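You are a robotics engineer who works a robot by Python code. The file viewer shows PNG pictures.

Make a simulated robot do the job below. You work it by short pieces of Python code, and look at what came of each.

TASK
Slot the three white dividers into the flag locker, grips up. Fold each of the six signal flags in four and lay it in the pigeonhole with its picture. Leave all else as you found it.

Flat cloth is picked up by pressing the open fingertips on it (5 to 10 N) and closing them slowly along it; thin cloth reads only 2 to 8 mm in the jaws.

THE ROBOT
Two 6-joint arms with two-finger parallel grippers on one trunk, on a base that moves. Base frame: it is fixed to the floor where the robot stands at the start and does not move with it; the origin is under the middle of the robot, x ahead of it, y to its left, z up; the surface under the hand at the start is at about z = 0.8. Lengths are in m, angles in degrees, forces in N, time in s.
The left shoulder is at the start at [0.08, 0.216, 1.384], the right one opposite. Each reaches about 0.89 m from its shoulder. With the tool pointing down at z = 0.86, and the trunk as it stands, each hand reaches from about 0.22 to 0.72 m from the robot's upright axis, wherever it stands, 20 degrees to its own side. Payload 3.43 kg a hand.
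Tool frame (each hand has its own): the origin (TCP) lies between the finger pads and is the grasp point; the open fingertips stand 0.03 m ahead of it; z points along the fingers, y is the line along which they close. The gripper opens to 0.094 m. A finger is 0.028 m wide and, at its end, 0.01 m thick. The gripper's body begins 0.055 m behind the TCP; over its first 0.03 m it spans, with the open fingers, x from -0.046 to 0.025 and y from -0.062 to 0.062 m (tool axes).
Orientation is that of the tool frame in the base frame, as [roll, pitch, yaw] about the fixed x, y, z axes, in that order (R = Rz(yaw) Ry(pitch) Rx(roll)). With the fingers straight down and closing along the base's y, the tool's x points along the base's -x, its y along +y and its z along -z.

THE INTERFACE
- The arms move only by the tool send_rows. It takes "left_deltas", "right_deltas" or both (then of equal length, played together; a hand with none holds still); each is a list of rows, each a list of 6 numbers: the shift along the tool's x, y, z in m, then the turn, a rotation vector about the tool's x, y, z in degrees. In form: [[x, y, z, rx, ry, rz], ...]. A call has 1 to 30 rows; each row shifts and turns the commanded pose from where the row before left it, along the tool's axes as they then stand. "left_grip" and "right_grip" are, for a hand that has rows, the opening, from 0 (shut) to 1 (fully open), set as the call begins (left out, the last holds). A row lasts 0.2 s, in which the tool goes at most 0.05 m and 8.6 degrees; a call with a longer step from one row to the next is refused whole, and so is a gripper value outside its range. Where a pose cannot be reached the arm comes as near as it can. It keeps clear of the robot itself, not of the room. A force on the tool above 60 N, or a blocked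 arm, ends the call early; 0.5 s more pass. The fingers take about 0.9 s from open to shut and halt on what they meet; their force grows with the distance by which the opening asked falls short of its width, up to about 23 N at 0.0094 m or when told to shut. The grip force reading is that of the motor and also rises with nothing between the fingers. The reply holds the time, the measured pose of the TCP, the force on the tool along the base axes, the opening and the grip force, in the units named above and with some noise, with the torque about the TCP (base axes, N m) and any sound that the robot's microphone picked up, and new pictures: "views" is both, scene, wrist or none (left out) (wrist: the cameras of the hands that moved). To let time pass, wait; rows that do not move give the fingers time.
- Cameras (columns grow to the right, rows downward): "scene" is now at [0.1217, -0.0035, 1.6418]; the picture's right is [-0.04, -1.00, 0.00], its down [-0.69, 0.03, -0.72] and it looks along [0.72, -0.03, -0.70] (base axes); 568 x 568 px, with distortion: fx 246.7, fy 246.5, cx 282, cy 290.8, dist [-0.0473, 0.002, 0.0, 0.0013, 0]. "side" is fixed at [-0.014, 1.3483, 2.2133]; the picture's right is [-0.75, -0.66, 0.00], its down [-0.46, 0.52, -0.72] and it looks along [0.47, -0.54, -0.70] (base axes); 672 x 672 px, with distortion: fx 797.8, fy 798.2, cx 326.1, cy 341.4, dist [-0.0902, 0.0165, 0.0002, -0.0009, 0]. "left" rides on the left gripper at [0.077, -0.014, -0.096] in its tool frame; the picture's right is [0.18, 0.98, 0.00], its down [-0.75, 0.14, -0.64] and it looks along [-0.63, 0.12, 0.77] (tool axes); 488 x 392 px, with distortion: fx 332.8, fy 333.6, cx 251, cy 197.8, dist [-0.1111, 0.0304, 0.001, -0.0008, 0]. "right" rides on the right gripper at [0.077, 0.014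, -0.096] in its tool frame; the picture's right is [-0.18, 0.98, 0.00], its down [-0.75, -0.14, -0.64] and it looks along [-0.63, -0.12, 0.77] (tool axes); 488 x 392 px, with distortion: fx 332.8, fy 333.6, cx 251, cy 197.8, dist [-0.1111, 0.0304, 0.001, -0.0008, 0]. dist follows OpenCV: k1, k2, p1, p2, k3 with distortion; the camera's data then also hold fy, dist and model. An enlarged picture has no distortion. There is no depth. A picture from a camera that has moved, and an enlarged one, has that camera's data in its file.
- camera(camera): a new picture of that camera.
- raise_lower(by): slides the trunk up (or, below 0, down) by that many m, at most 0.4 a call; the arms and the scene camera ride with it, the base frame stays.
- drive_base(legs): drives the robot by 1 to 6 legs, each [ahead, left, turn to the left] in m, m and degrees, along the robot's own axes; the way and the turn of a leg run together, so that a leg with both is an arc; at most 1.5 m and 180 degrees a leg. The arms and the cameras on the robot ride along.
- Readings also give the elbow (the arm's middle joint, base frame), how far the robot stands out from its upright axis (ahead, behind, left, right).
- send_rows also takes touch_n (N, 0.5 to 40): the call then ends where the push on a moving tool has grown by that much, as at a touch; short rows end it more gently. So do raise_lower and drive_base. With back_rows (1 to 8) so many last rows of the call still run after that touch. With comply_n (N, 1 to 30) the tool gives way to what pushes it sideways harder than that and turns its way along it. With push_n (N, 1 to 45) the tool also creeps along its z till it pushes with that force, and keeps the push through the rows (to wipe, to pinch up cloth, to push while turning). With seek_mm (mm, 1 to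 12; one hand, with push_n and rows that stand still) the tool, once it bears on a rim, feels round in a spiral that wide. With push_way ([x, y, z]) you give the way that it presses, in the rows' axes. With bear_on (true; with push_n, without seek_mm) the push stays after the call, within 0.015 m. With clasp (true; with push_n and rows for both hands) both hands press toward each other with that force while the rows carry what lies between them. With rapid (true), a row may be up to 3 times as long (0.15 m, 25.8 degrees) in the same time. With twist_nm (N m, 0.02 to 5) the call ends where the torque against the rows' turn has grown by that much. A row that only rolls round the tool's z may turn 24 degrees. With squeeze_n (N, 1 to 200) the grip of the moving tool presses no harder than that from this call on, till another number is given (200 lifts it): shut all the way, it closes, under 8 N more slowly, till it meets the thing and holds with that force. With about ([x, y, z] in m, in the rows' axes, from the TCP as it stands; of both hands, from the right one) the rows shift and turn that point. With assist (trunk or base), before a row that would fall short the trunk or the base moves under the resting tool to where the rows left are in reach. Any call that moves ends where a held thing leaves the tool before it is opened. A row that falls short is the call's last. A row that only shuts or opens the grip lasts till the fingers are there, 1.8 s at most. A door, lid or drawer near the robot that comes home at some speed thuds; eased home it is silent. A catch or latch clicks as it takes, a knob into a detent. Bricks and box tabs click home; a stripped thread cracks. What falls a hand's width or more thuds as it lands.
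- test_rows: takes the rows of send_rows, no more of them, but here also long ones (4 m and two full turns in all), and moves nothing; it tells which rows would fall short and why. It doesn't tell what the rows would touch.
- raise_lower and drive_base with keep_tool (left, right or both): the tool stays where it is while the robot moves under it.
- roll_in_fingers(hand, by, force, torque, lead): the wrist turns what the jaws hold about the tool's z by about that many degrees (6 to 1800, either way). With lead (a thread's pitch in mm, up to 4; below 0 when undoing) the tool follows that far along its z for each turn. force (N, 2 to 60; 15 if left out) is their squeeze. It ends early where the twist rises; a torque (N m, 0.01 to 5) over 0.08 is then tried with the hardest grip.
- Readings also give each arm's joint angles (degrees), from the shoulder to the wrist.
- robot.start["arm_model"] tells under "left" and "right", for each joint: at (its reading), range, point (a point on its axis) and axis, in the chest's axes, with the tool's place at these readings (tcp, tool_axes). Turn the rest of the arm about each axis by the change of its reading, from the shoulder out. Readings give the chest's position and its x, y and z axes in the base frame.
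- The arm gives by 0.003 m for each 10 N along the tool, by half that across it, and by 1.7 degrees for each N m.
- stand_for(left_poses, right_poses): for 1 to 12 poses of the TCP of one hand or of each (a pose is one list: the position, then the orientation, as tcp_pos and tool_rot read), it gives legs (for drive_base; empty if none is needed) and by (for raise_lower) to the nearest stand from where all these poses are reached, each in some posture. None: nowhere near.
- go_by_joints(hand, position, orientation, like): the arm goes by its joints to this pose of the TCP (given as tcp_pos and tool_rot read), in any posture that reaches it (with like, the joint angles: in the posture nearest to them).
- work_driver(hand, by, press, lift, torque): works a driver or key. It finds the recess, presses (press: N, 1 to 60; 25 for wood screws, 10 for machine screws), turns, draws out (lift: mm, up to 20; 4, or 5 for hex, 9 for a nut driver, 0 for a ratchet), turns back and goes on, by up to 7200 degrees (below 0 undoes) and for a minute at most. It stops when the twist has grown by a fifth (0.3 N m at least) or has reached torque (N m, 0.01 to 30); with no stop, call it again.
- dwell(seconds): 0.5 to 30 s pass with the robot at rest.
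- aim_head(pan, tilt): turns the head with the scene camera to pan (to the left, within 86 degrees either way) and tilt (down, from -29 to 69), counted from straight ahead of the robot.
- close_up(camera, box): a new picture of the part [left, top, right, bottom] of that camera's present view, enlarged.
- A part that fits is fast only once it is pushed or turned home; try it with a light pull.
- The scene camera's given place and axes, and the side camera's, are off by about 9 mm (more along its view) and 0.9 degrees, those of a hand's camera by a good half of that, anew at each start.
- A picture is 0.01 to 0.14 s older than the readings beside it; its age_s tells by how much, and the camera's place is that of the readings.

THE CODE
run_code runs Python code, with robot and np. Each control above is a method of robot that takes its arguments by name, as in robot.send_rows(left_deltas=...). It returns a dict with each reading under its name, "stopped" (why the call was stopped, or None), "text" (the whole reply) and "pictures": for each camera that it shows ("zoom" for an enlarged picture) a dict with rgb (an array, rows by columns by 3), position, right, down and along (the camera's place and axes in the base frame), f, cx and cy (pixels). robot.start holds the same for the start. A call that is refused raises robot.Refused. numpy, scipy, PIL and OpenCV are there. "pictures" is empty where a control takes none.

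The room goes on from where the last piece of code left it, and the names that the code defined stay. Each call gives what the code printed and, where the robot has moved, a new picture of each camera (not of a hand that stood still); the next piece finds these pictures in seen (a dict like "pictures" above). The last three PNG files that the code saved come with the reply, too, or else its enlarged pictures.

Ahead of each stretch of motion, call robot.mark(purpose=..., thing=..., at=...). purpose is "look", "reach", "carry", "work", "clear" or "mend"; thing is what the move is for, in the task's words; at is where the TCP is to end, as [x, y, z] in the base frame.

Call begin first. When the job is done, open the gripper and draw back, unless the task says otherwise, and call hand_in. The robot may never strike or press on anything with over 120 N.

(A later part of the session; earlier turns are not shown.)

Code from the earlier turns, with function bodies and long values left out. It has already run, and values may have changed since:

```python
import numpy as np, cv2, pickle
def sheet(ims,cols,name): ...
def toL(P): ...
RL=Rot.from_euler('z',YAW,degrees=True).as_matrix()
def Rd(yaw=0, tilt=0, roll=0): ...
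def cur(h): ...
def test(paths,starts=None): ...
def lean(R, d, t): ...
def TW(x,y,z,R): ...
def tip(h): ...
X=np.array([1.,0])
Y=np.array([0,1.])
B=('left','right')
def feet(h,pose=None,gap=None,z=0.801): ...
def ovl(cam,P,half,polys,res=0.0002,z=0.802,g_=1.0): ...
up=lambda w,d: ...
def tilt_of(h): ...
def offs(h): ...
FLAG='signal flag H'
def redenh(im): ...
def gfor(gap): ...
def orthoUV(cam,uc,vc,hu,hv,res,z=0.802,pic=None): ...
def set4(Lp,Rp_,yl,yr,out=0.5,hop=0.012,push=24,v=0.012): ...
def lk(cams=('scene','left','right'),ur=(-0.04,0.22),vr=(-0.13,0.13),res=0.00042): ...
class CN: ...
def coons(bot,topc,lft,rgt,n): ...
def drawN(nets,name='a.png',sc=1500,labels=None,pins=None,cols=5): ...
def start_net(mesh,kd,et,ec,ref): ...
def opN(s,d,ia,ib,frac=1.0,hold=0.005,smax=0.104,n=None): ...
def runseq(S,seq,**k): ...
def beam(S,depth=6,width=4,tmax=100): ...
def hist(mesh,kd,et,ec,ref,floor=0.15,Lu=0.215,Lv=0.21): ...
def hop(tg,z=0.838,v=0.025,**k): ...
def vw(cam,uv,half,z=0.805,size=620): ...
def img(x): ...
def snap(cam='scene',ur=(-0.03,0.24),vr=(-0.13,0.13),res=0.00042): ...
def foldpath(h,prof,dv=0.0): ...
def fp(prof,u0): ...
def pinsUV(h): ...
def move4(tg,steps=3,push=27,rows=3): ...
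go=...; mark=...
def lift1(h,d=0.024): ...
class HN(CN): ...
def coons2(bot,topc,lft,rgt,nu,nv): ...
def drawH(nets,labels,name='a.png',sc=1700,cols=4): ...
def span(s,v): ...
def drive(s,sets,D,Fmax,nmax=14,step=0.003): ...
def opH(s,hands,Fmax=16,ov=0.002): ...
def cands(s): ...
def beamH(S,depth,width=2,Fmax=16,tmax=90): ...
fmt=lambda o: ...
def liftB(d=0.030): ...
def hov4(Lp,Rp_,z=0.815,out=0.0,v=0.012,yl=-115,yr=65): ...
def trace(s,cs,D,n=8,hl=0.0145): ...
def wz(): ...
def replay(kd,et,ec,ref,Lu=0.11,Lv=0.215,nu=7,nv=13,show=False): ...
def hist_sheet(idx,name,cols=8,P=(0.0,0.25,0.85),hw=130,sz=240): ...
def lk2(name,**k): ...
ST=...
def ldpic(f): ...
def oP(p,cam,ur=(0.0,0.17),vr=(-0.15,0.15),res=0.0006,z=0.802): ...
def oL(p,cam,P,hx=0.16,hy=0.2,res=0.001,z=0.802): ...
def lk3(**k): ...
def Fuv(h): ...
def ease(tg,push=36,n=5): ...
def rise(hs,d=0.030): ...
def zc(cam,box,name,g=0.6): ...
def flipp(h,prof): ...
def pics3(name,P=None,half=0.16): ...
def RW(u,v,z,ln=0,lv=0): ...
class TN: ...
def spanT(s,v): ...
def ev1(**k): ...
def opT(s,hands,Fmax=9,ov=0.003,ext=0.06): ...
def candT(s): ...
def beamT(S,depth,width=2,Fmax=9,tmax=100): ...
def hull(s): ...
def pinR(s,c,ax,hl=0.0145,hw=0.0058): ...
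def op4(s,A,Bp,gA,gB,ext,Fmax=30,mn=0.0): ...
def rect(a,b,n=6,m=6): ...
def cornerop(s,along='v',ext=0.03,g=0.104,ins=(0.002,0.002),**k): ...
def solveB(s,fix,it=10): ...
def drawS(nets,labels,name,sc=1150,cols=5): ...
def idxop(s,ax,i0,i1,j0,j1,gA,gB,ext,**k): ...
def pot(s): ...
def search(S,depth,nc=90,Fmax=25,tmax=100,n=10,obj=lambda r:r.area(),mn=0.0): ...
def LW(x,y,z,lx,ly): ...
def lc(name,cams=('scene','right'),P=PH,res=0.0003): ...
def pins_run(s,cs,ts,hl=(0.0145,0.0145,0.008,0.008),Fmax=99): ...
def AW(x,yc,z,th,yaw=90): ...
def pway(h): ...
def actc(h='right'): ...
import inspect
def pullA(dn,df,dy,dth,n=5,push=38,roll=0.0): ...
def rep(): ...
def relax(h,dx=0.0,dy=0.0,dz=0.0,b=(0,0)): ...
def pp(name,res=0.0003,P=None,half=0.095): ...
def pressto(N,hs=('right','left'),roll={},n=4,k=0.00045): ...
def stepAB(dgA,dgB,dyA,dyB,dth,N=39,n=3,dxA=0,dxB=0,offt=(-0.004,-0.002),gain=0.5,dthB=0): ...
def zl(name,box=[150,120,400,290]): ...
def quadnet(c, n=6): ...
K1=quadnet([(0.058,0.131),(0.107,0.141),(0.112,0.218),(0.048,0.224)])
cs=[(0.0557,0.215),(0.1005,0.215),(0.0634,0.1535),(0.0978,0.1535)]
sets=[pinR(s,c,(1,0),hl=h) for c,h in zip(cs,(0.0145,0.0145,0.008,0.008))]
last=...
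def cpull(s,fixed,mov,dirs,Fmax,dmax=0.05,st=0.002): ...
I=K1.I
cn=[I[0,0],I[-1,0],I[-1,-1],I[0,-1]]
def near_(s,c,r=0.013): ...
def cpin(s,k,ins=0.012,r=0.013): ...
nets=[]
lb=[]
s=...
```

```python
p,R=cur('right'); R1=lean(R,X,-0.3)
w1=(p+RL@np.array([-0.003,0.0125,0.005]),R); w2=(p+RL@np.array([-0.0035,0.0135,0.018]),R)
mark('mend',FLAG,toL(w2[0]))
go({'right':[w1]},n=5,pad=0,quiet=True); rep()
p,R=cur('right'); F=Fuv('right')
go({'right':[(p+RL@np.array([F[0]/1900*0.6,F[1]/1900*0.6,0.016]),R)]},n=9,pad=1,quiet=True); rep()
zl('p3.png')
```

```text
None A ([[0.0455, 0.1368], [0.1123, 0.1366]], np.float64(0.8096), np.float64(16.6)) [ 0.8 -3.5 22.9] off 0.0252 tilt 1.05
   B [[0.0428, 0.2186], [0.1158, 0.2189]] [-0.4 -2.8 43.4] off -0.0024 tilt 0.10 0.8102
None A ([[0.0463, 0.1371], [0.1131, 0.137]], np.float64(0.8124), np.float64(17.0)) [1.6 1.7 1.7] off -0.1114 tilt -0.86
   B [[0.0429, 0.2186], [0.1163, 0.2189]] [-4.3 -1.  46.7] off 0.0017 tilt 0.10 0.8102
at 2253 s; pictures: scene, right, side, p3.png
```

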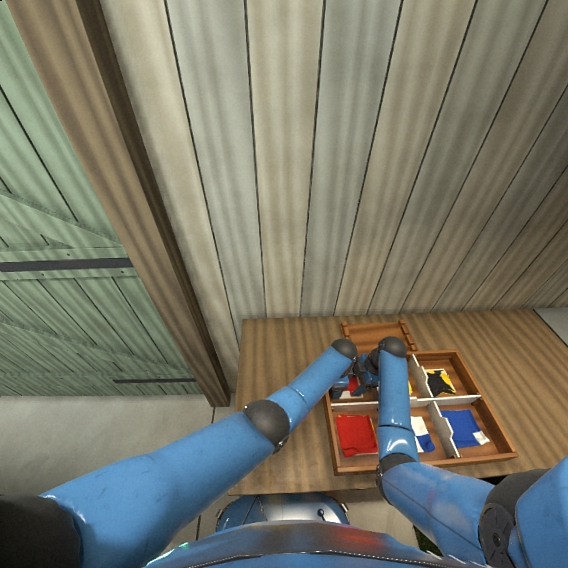

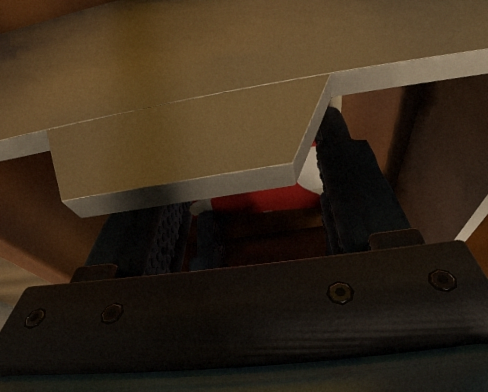

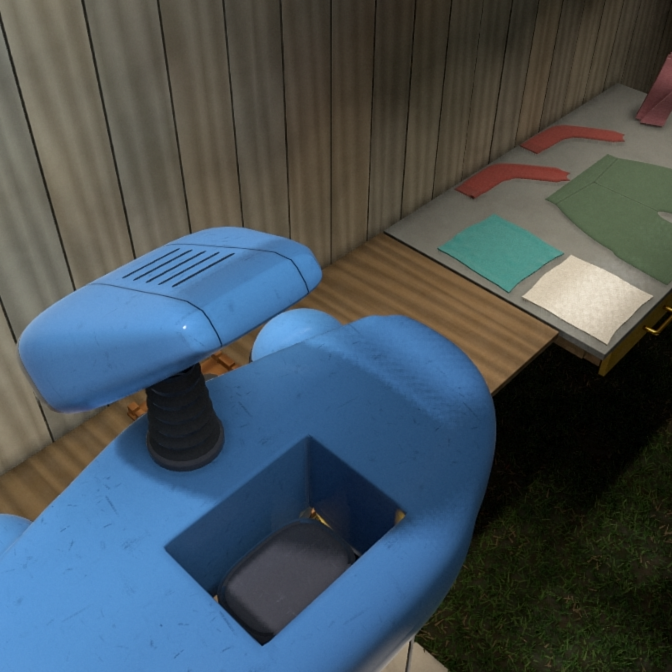

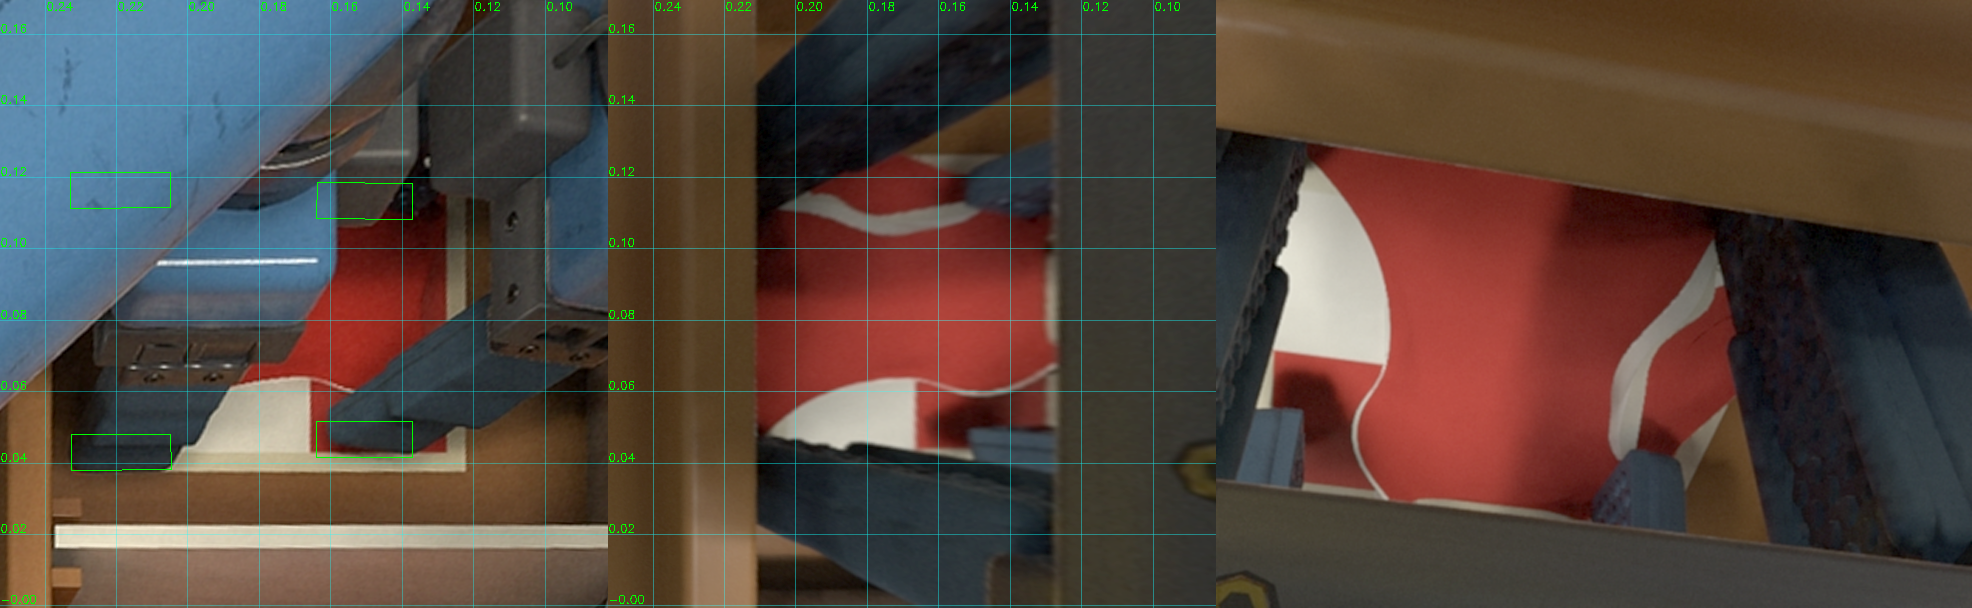

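```python
w1=AW(0.080,0.133,0.826,17); w2=TW(0.084,0.110,0.880,Rd(90))
print(test({'right':[w1,w2]})['text'])
mark('look',FLAG,toL(w2[0]))
go({'right':[w1,w2]},v=0.012,pad=1,quiet=True,right_grip=gfor(0.075)); rep()
def pq(name,res=0.00024,half=0.078,P=(0.088,0.172,0.812),z=0.812):
    P=np.array(P); ft=sum([feet(h) for h in B],[])
    sheet([ovl('scene',P,half,[],res,z=z,g_=0.85),ovl('left',P,half,[],res,z=z,g_=0.7),ovl('right',P,half,[],res,z=z,g_=0.55)],3,name)
pq('p4.png')
```

```text
every row is in reach
every row is in reach
None A ([[0.0419, 0.0959], [0.1267, 0.0962]], np.float64(0.8801), np.float64(0.3)) [-0.5  1.1 -0.1] off -0.1804 tilt -0.20
   B [[0.0429, 0.2186], [0.1163, 0.2189]] [-3.9 -1.1 46.9] off 0.0015 tilt 0.10 0.8102
at 2255 s; pictures: scene, right, side, p4.png
```

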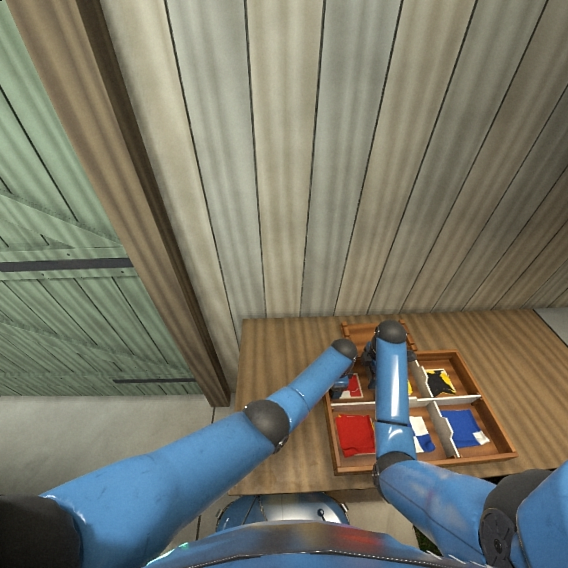

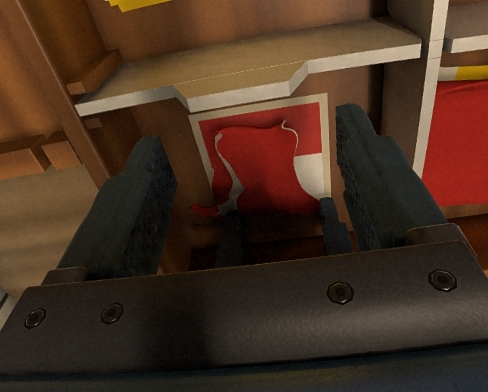

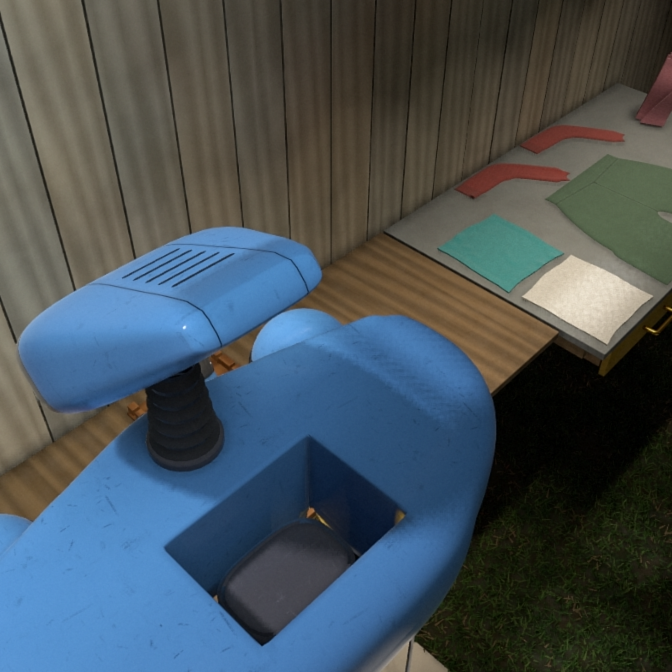

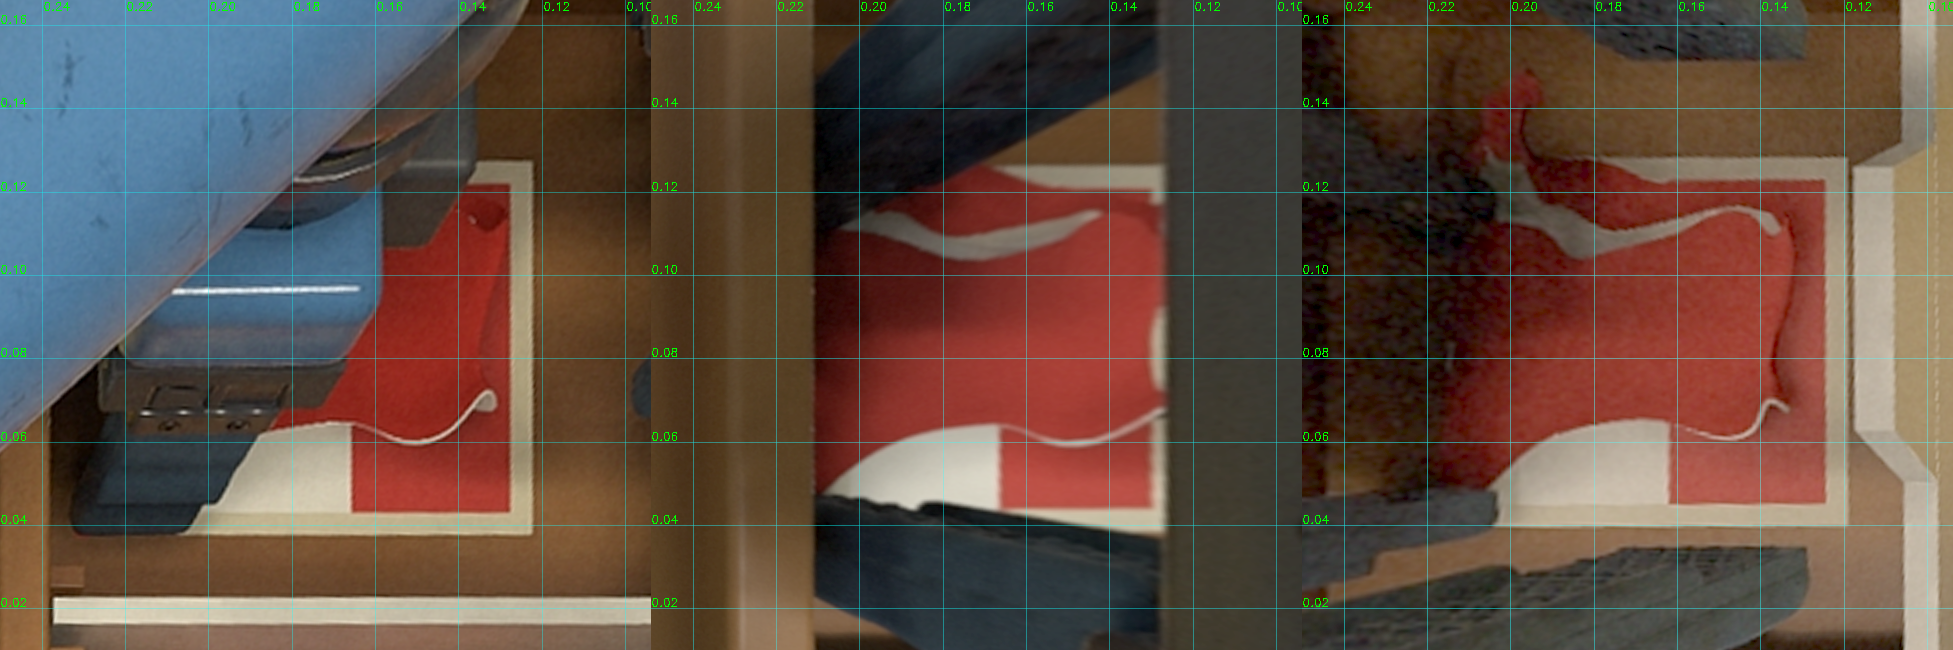

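```python
w1=AW(0.087,0.132,0.850,15); w2=AW(0.0888,0.1455,0.8225,24); w3=AW(0.0888,0.1462,0.8125,24)
mark('reach',FLAG,toL(w3[0]))
go({'right':[w1,w2]},v=0.014,pad=0,quiet=True,right_grip=gfor(0.027)); 
go({'right':[w3]},n=3,pad=1,quiet=True); rep()
mark('work',FLAG,toL(w3[0]))
pressto(30,hs=('right',),roll={'right':-0.6},k=0.0004)
zl('p3.png')
```

```text
None A ([[0.0698, 0.1469], [0.1068, 0.1468]], np.float64(0.8126), np.float64(23.9)) [ 2.  -0.7  2.8] off -0.0877 tilt -0.00
   B [[0.0429, 0.2186], [0.1163, 0.2189]] [-4.  -1.1 46.7] off 0.0009 tilt 0.10 0.8102
None A ([[0.0706, 0.1463], [0.1076, 0.1464]], np.float64(0.8103), np.float64(24.0)) [-1.8  2.9 25.1] off -0.0122 tilt -0.09
   B [[0.0428, 0.2187], [0.1162, 0.219]] [ 0.8 -4.3 43.3] off -0.0044 tilt 0.10 0.8102
at 2260 s; pictures: scene, right, side, p3.png
```

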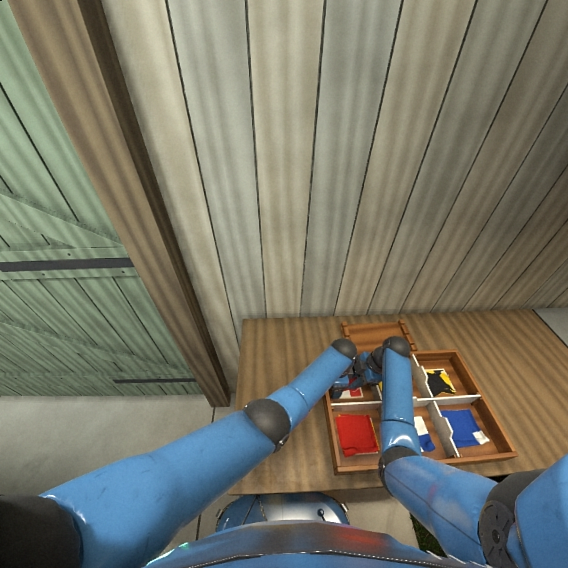

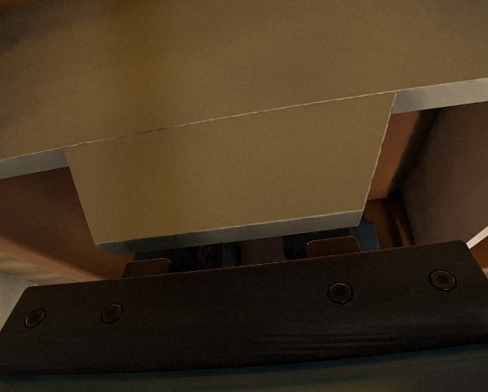

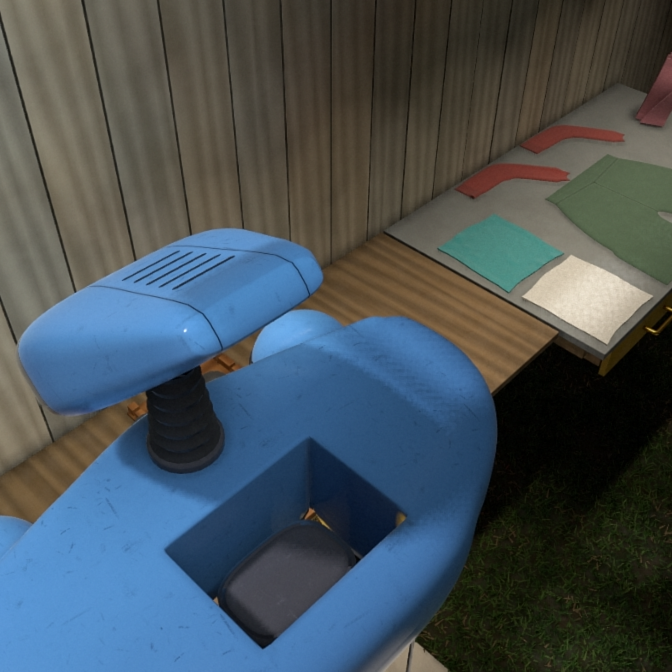

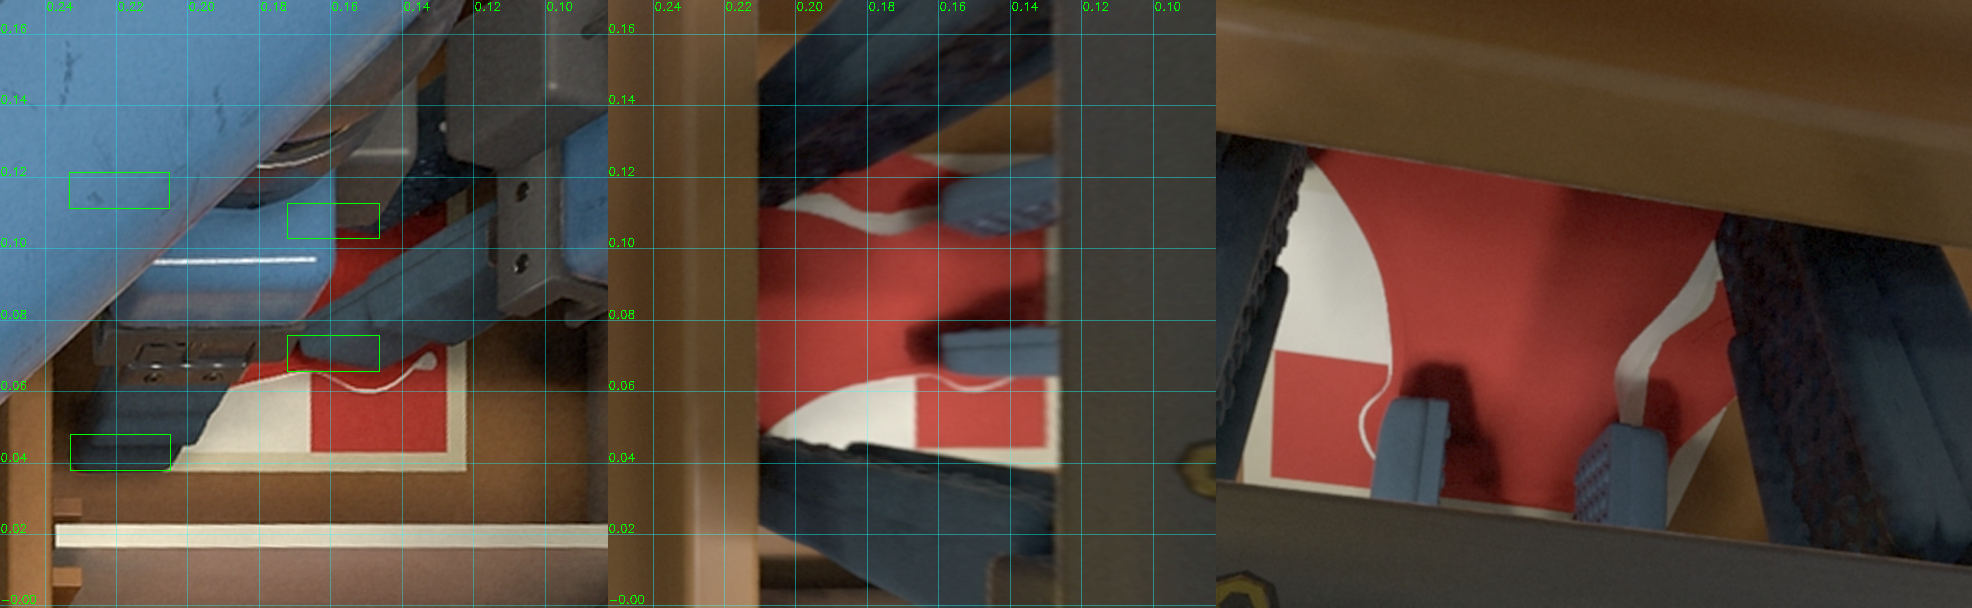

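```python
pressto(50,hs=('right',),roll={'right':-0.35},k=0.00045)
def stepA(dg,dy,dth,N=50,n=2,dx=0,ot=-0.005,gain=0.4,h='right'):
    p,R=cur(h); t=tip(h); xv=RL.T@R[:,0]; edge=0.014*(1 if xv[2]<0 else -1) if abs(xv[2])>0.05 else 0.0
    o,Fz,tl,s,e,F=offs(h); c=-float(np.clip(-gain*1.7*Fz*(o-ot),-0.5,0.5))
    Rn=lean(R,Y,dth) if dth else R
    if abs(c)>0.06: Rn=lean(Rn,X,c)
    cn=t+edge*xv+np.array([dx+0.4*F[0]/1900,dy,-float(np.clip((N-Fz)*0.0004,-0.003,0.003))])
    w=TW(*(cn-edge*(RL.T@Rn[:,0])),Rn); k={h+'_grip':gfor(ST[h+'_finger_gap']+dg)} if dg else {}
    mark('work',FLAG,toL(w[0])); go({h:[w]},n=n,pad=2,quiet=True,**k); rep()
    if dg: print('   lag',round(k[h+'_grip']*0.094-ST[h+'_finger_gap'],4))
frames=[]
def fr_():
    a=ovl('scene',np.array([0.075,0.15,0.812]),0.05,sum([feet(h) for h in B],[]),0.00022,z=0.811,g_=0.85); b=ovl('left',np.array([0.085,0.165,0.812]),0.05,[],0.00022,z=0.811,g_=0.7)
    frames.append(np.vstack([a,b]))
fr_()
stepA(0.010,0,0); fr_()
stepA(0.010,0,0); fr_()
sheet(frames[-3:],3,'p5.png')
```

```text
None A ([[0.0712, 0.1462], [0.1078, 0.1463]], np.float64(0.8101), np.float64(24.3)) [-5.5  6.2 50.2] off -0.0039 tilt -0.18
   B [[0.0419, 0.2192], [0.1159, 0.2195]] [ 4.8 -6.5 39.1] off -0.0111 tilt 0.10 0.8103
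None A ([[0.0716, 0.1445], [0.1156, 0.1447]], np.float64(0.8102), np.float64(24.1)) [ 6.1  1.6 44.5] off -0.0139 tilt 0.18
   B [[0.042, 0.2191], [0.116, 0.2194]] [ 0.4 -4.6 41.8] off -0.0008 tilt 0.10 0.8102
   lag 0.0026
None A ([[0.0689, 0.1446], [0.1185, 0.1445]], np.float64(0.8101), np.float64(24.1)) [ 2.4  1.7 48.6] off -0.0089 tilt -0.00
   B [[0.042, 0.2192], [0.116, 0.2194]] [ 2.2 -5.2 39.9] off -0.0028 tilt 0.10 0.8102
   lag 0.0044
at 2264 s; pictures: scene, right, side, p5.png
```

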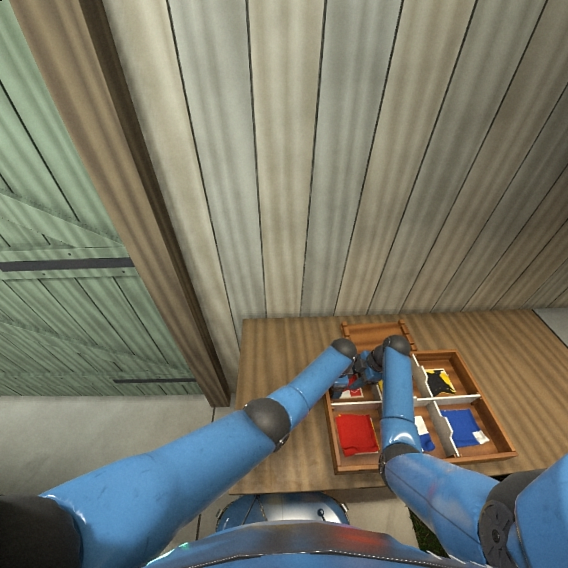

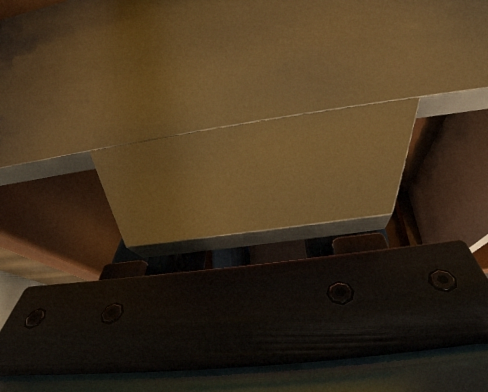

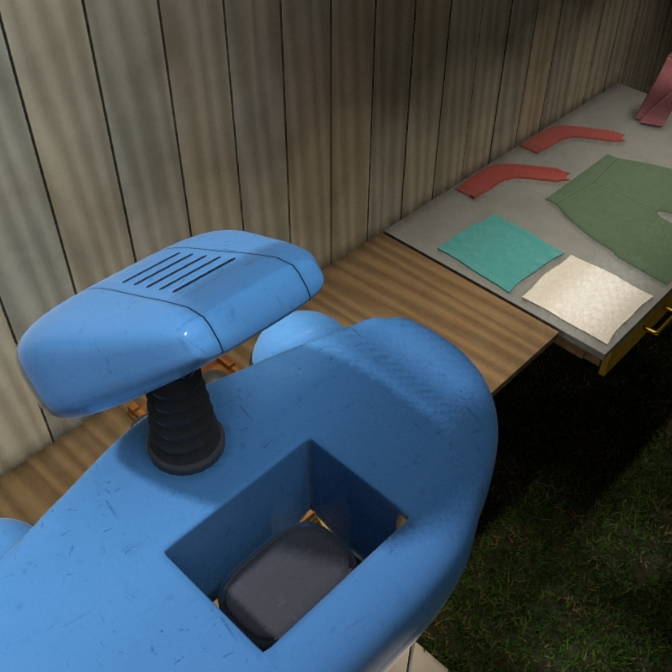

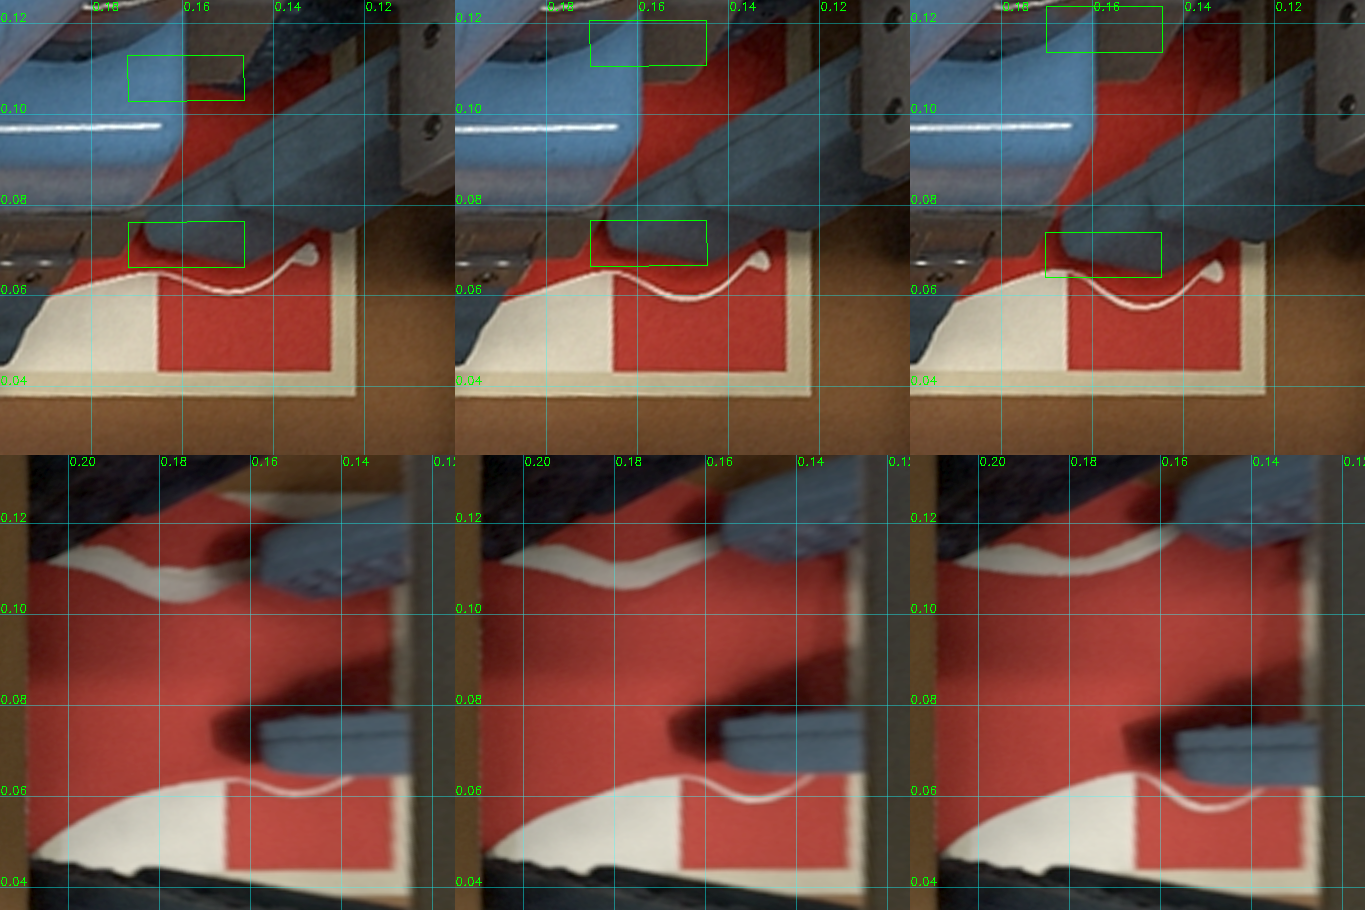

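```python
stepA(0.011,0,0,N=52,dx=-0.002); fr_()
stepA(0.011,0,0,N=52,dx=-0.002); fr_()
sheet(frames[-3:],3,'p5.png')
```

```text
None A ([[0.066, 0.1429], [0.1242, 0.1428]], np.float64(0.8101), np.float64(23.8)) [ 7.   1.2 53.2] off -0.0109 tilt -0.18
   B [[0.042, 0.2191], [0.116, 0.2194]] [ 0.4 -4.4 42. ] off -0.0003 tilt 0.10 0.8102
   lag 0.0024
None A ([[0.0627, 0.1417], [0.1303, 0.1414]], np.float64(0.81), np.float64(23.7)) [10.6 -4.2 51.9] off -0.0127 tilt -0.37
   B [[0.0421, 0.2191], [0.1161, 0.2194]] [-0.2 -2.2 43.7] off -0.0016 tilt 0.10 0.8102
   lag 0.0016
at 2268 s; pictures: scene, right, side, p5.png
```

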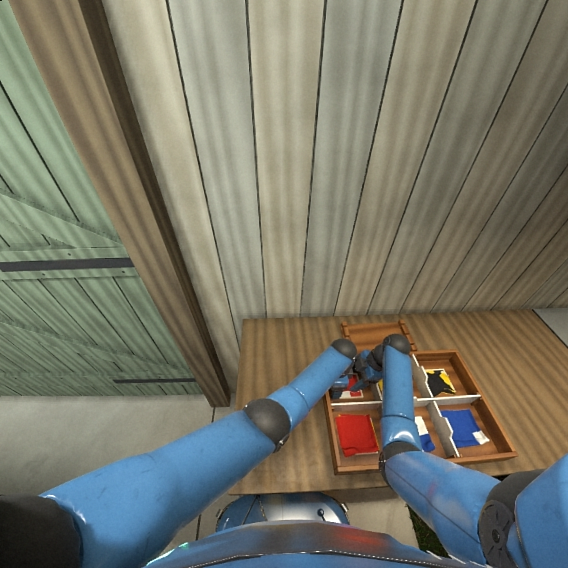

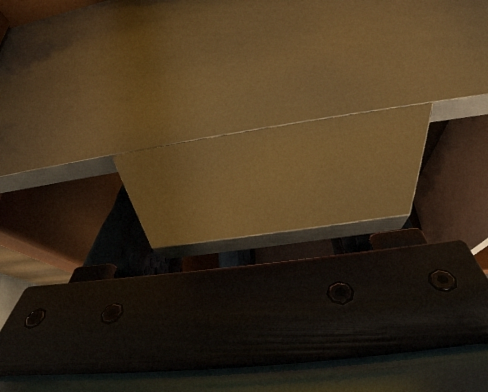

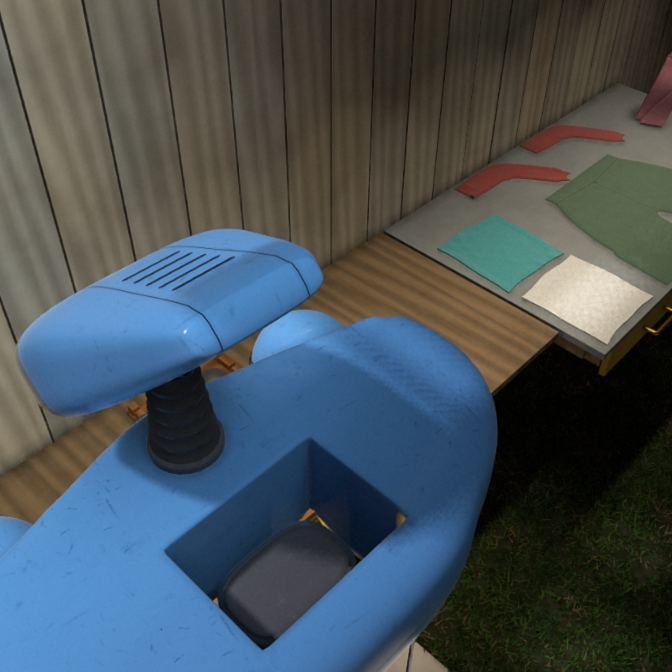

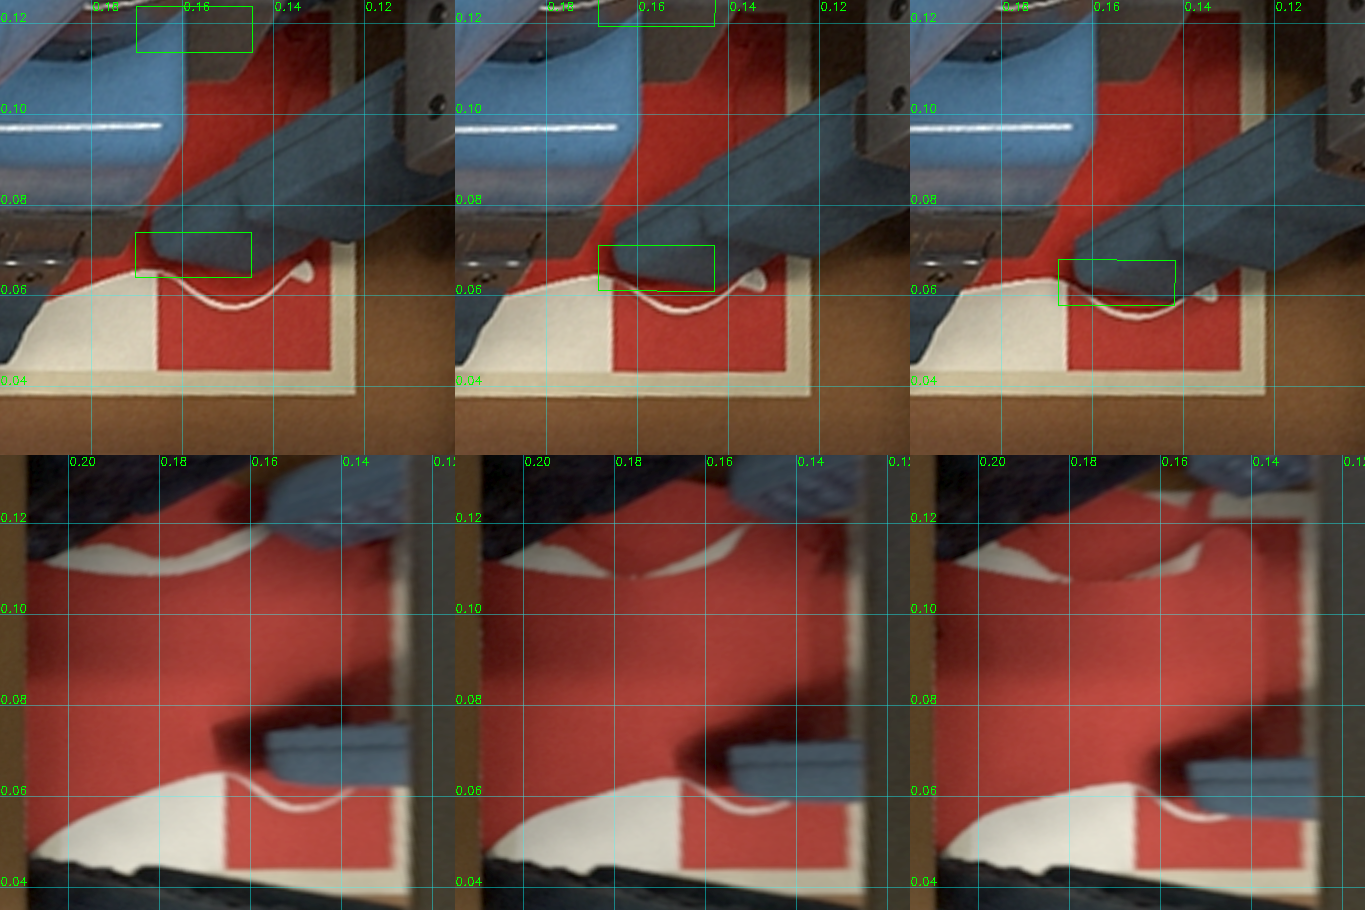

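```python
K2=quadnet([(0.058,0.135),(0.118,0.139),(0.112,0.222),(0.050,0.226)])
I=K2.I
bn=np.array([I[0,-1]]); bf=np.array([I[-1,-1]])
s=K2.copy(); s.pull([(bn,(-0.010,0.0)),(bf,(0.008,0))],step=0.002); s.solve(np.r_[bn,bf],it=20); K3=s
print(K3.area(),hull(K3))
nets=[];lb=[]
def fin(s,l):
    t=s.copy(); t.relax(); t.pn=[]; nets.append(t); lb.append(l)
fin(K3,'now')
for Fm,two in ((5,0),(7,0),(7,1),(9,1)):
    s=K3.copy()
    pn=np.array([I[0,0]]+([I[0,1]] if two else [])); pf=np.array([I[-1,0]]+([I[-1,1]] if two else []))
    r1=cpull(s,[bn,bf],[pn],[(-0.4,-1)],Fm,0.04); s.solve(np.r_[bn,bf],it=20); fin(s,'near F%g'%Fm)
    r2=cpull(s,[bn,bf],[pf],[(0.4,-1)],Fm,0.05); s.solve(np.r_[bn,bf],it=20); fin(s,'far')
    # four pins: level them, widen
    best=None
    for yy in (0.115,0.122,0.13):
        t=s.copy(); Fx=0
        tg=[np.array([0.045,yy])-t.P[I[0,0]],np.array([0.13,yy])-t.P[I[-1,0]]]
        for i in range(14):
            F=t.pull([(bn,np.zeros(2)),(bf,np.zeros(2)),(pn,tg[0]/14),(pf,tg[1]/14)],step=0.01); Fx=max(Fx,np.linalg.norm(F[2:],axis=1).max())
        fin(t,'y%.3f F%.1f'%(yy,Fx))
    print(Fm,two,r1,r2)
# reference: straight four-pin pull
for two in (0,1):
  for yy in (0.115,0.13):
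    t=K3.copy(); Fx=0; pn=np.array([I[0,0]]+([I[0,1]] if two else [])); pf=np.array([I[-1,0]]+([I[-1,1]] if two else []))
    tg=[np.array([0.045,yy])-t.P[I[0,0]],np.array([0.13,yy])-t.P[I[-1,0]]]
    for i in range(14):
        F=t.pull([(bn,np.zeros(2)),(bf,np.zeros(2)),(pn,tg[0]/14),(pf,tg[1]/14)],step=0.01); Fx=max(Fx,np.linalg.norm(F[2:],axis=1).max())
    fin(t,'ref%d y%.3f F%.1f'%(two,yy,Fx))
drawS(nets[1:21]+nets[:1]+nets[21:],lb[1:21]+lb[:1]+lb[21:],'m1.png',sc=2200,cols=5)
```

```text
48.00061369988573 54.092137555273226
5 0 (0.04, np.float64(3.9), [2.4, 2.7]) (0.05, np.float64(5.3), [3.8, 2.6])
7 0 (0.04, np.float64(3.9), [2.4, 2.7]) (0.05, np.float64(5.3), [3.8, 2.6])
7 1 (0.04, np.float64(5.1), [3.0, 3.5]) (0.05, np.float64(6.6), [4.8, 3.2])
9 1 (0.04, np.float64(5.1), [3.0, 3.5]) (0.05, np.float64(6.6), [4.8, 3.2])
at 2268 s; pictures: m1.png
```

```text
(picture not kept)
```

```python
wa=relax('right',0,0,0.008,b=(1,1)); wb=relax('left',0,0,0.004)
mark('clear',FLAG,toL(wa[0])+[0,0,0.07])
go({'right':[wa],'left':[wb]},n=4,pad=1,quiet=True,left_grip=gfor(ST['left_finger_gap']-0.0055)); rep()
wa=relax('right',0,0,0.022,b=(1,1)); wb=relax('left',0,0,0.022)
go({'right':[wa],'left':[wb]},n=12,pad=0,quiet=True); rep()
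ta=tip('right'); tb=tip('left')
wa0=up(cur('right'),0.012); wb0=up(cur('left'),0.012)
wa1=TW(ta[0]-0.003,ta[1]-0.014,0.865,lean(Rd(90),Y,12)); wb1=TW(tb[0],tb[1]+0.004,0.862,Rd(-90))
wb2=TW(0.088,0.232,0.893,lean(Rd(-90),X,8)); wa2=TW(0.088,0.118,0.893,lean(Rd(90),X,8))
go({'right':[wa0,wa1,wa2],'left':[wb0,wb1,wb2]},v=0.014,pad=1,quiet=True); rep()
pq('p4.png')
```

```text
None A ([[0.0625, 0.1416], [0.1303, 0.1415]], np.float64(0.81), np.float64(24.0)) [ 3.3 -1.3 34.4] off -0.0025 tilt -0.55
   B [[0.0443, 0.2196], [0.1139, 0.2199]] [-1.8 -0.9 37.3] off 0.0071 tilt 0.10 0.8102
stopped in row 7 (left hand): the held thing left the tool; the commanded pose is now the measured one A ([[0.0629, 0.1415], [0.1321, 0.1414]], np.float64(0.8103), np.float64(24.2)) [ 0.4 -0.3  0.7] off -0.0274 tilt -1.09
   B [[0.0455, 0.2221], [0.1135, 0.2223]] [-1.2  1.8  0.7] off 0.0154 tilt 0.20 0.8107
None A ([[0.0507, 0.1323], [0.1192, 0.1322]], np.float64(0.8953), np.float64(8.1)) [ 2.  -1.  -1.9] off 0.1400 tilt 8.07
   B [[0.0537, 0.2318], [0.1211, 0.232]] [-0.4  0.6 -3.3] off -0.0610 tilt 7.78 0.8919
at 2275 s; pictures: scene, right, left, side, p4.png
```

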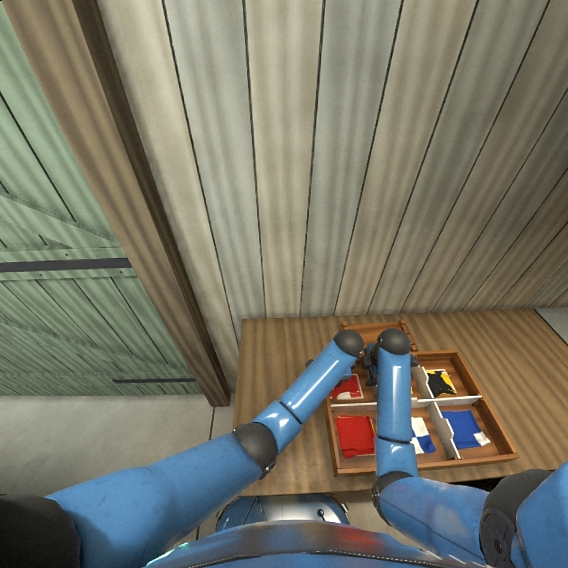

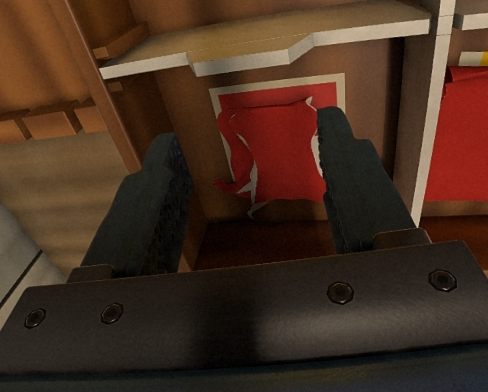

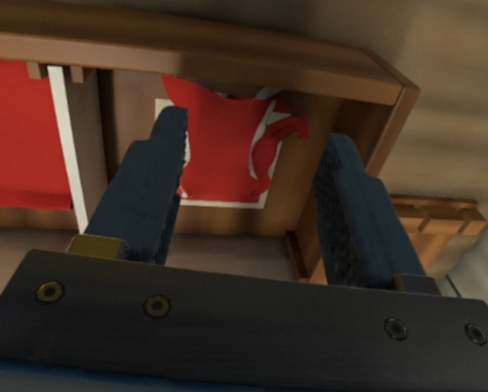

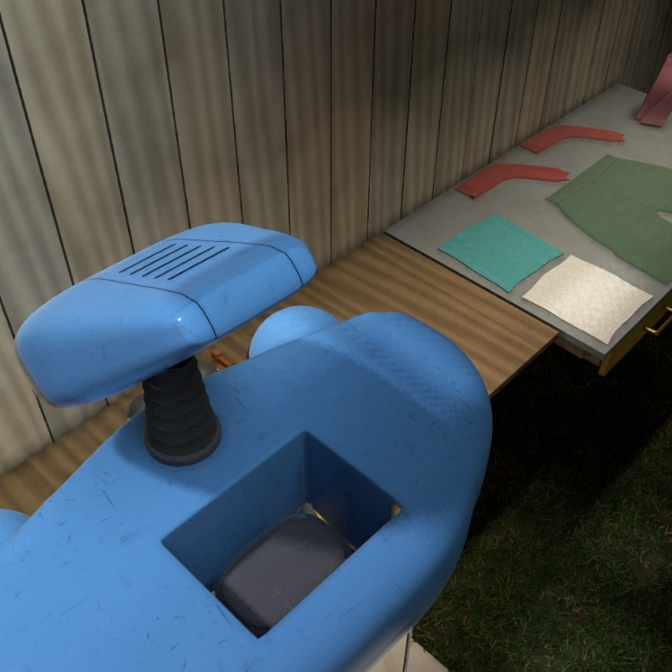

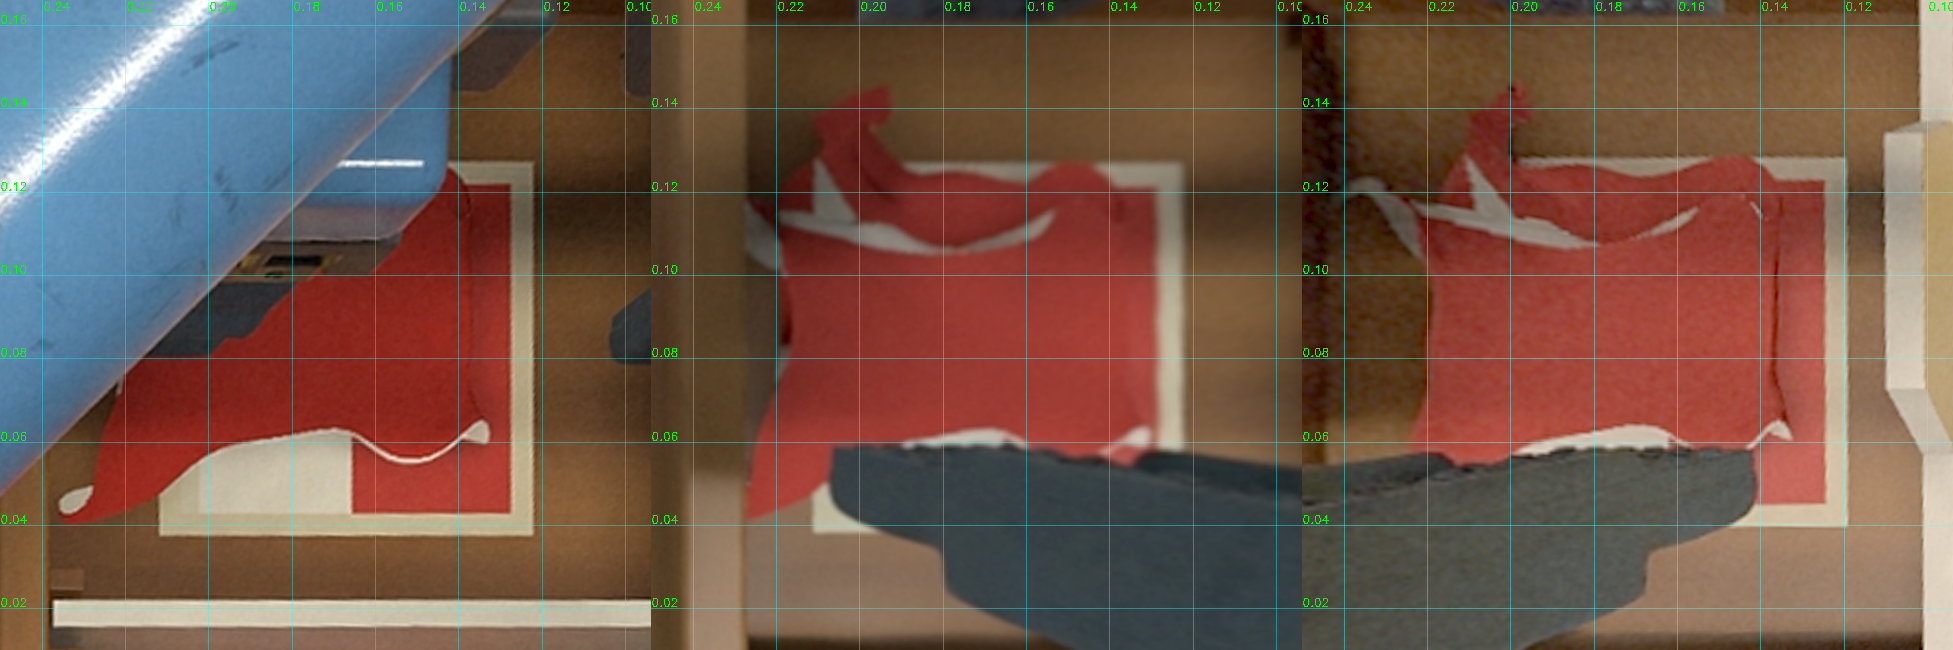

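```python
def BW(x,yc,z,th):
    R=lean(Rd(-90),-Y,th) if th else Rd(-90); a=np.radians(th)
    return TW(x,yc-0.014*np.cos(a),z+0.014*np.sin(a),R)
wb1=BW(0.084,0.224,0.858,16); wb2=BW(0.083,0.2125,0.823,25)
wa1=TW(0.088,0.130,0.860,Rd(90)); wa2=TW(0.0878,0.1435,0.823,Rd(90))
test({'right':[wa1,wa2],'left':[wb1,wb2]})
mark('reach',FLAG,toL(wa2[0]))
go({'right':[wa1,wa2],'left':[wb1,wb2]},v=0.015,pad=1,quiet=True,left_grip=gfor(0.037),right_grip=gfor(0.0425))
def rep():
    for h,nm in (('right','A'),('left','B')):
        R=cur(h)[1]; th=np.degrees(np.arcsin(abs((RL.T@R[:,0])[2])))
        print(ST['stopped'] or '',nm,(actc(h) if th>3 else (np.round(pinsUV(h),4).tolist(),round(tip(h)[2],4),round(np.degrees((RL.T@R[:,2])[1]),2))),Fuv(h).round(1),'off %.4f'%offs(h)[0],'tilt %.2f'%tilt_of(h)[0])
rep()
def pr(name,P=(0.088,0.160,0.812),half=0.078,res=0.00022,cams=('scene','right')):
    P=np.array(P); ft=sum([feet(h) for h in B],[])
    ims=[ovl(c,P,half,ft,res,z=0.811,g_=(0.55 if c=='right' else 0.8)) for c in cams]
    if name: sheet(ims,len(ims),name)
    return ims
pr('p4.png')
```

```text
every row is in reach
 A ([[0.0609, 0.1438], [0.1129, 0.1437]], np.float64(0.8228), np.float64(-0.1)) [ 1.2 -1.9  1. ] off -0.0044 tilt -0.10
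 B ([[0.06, 0.2127], [0.107, 0.2126]], np.float64(0.8227), np.float64(24.9)) [-0.1  0.5 -1.3] off 0.0379 tilt 0.09
at 2277 s; pictures: scene, right, left, side, p4.png
```

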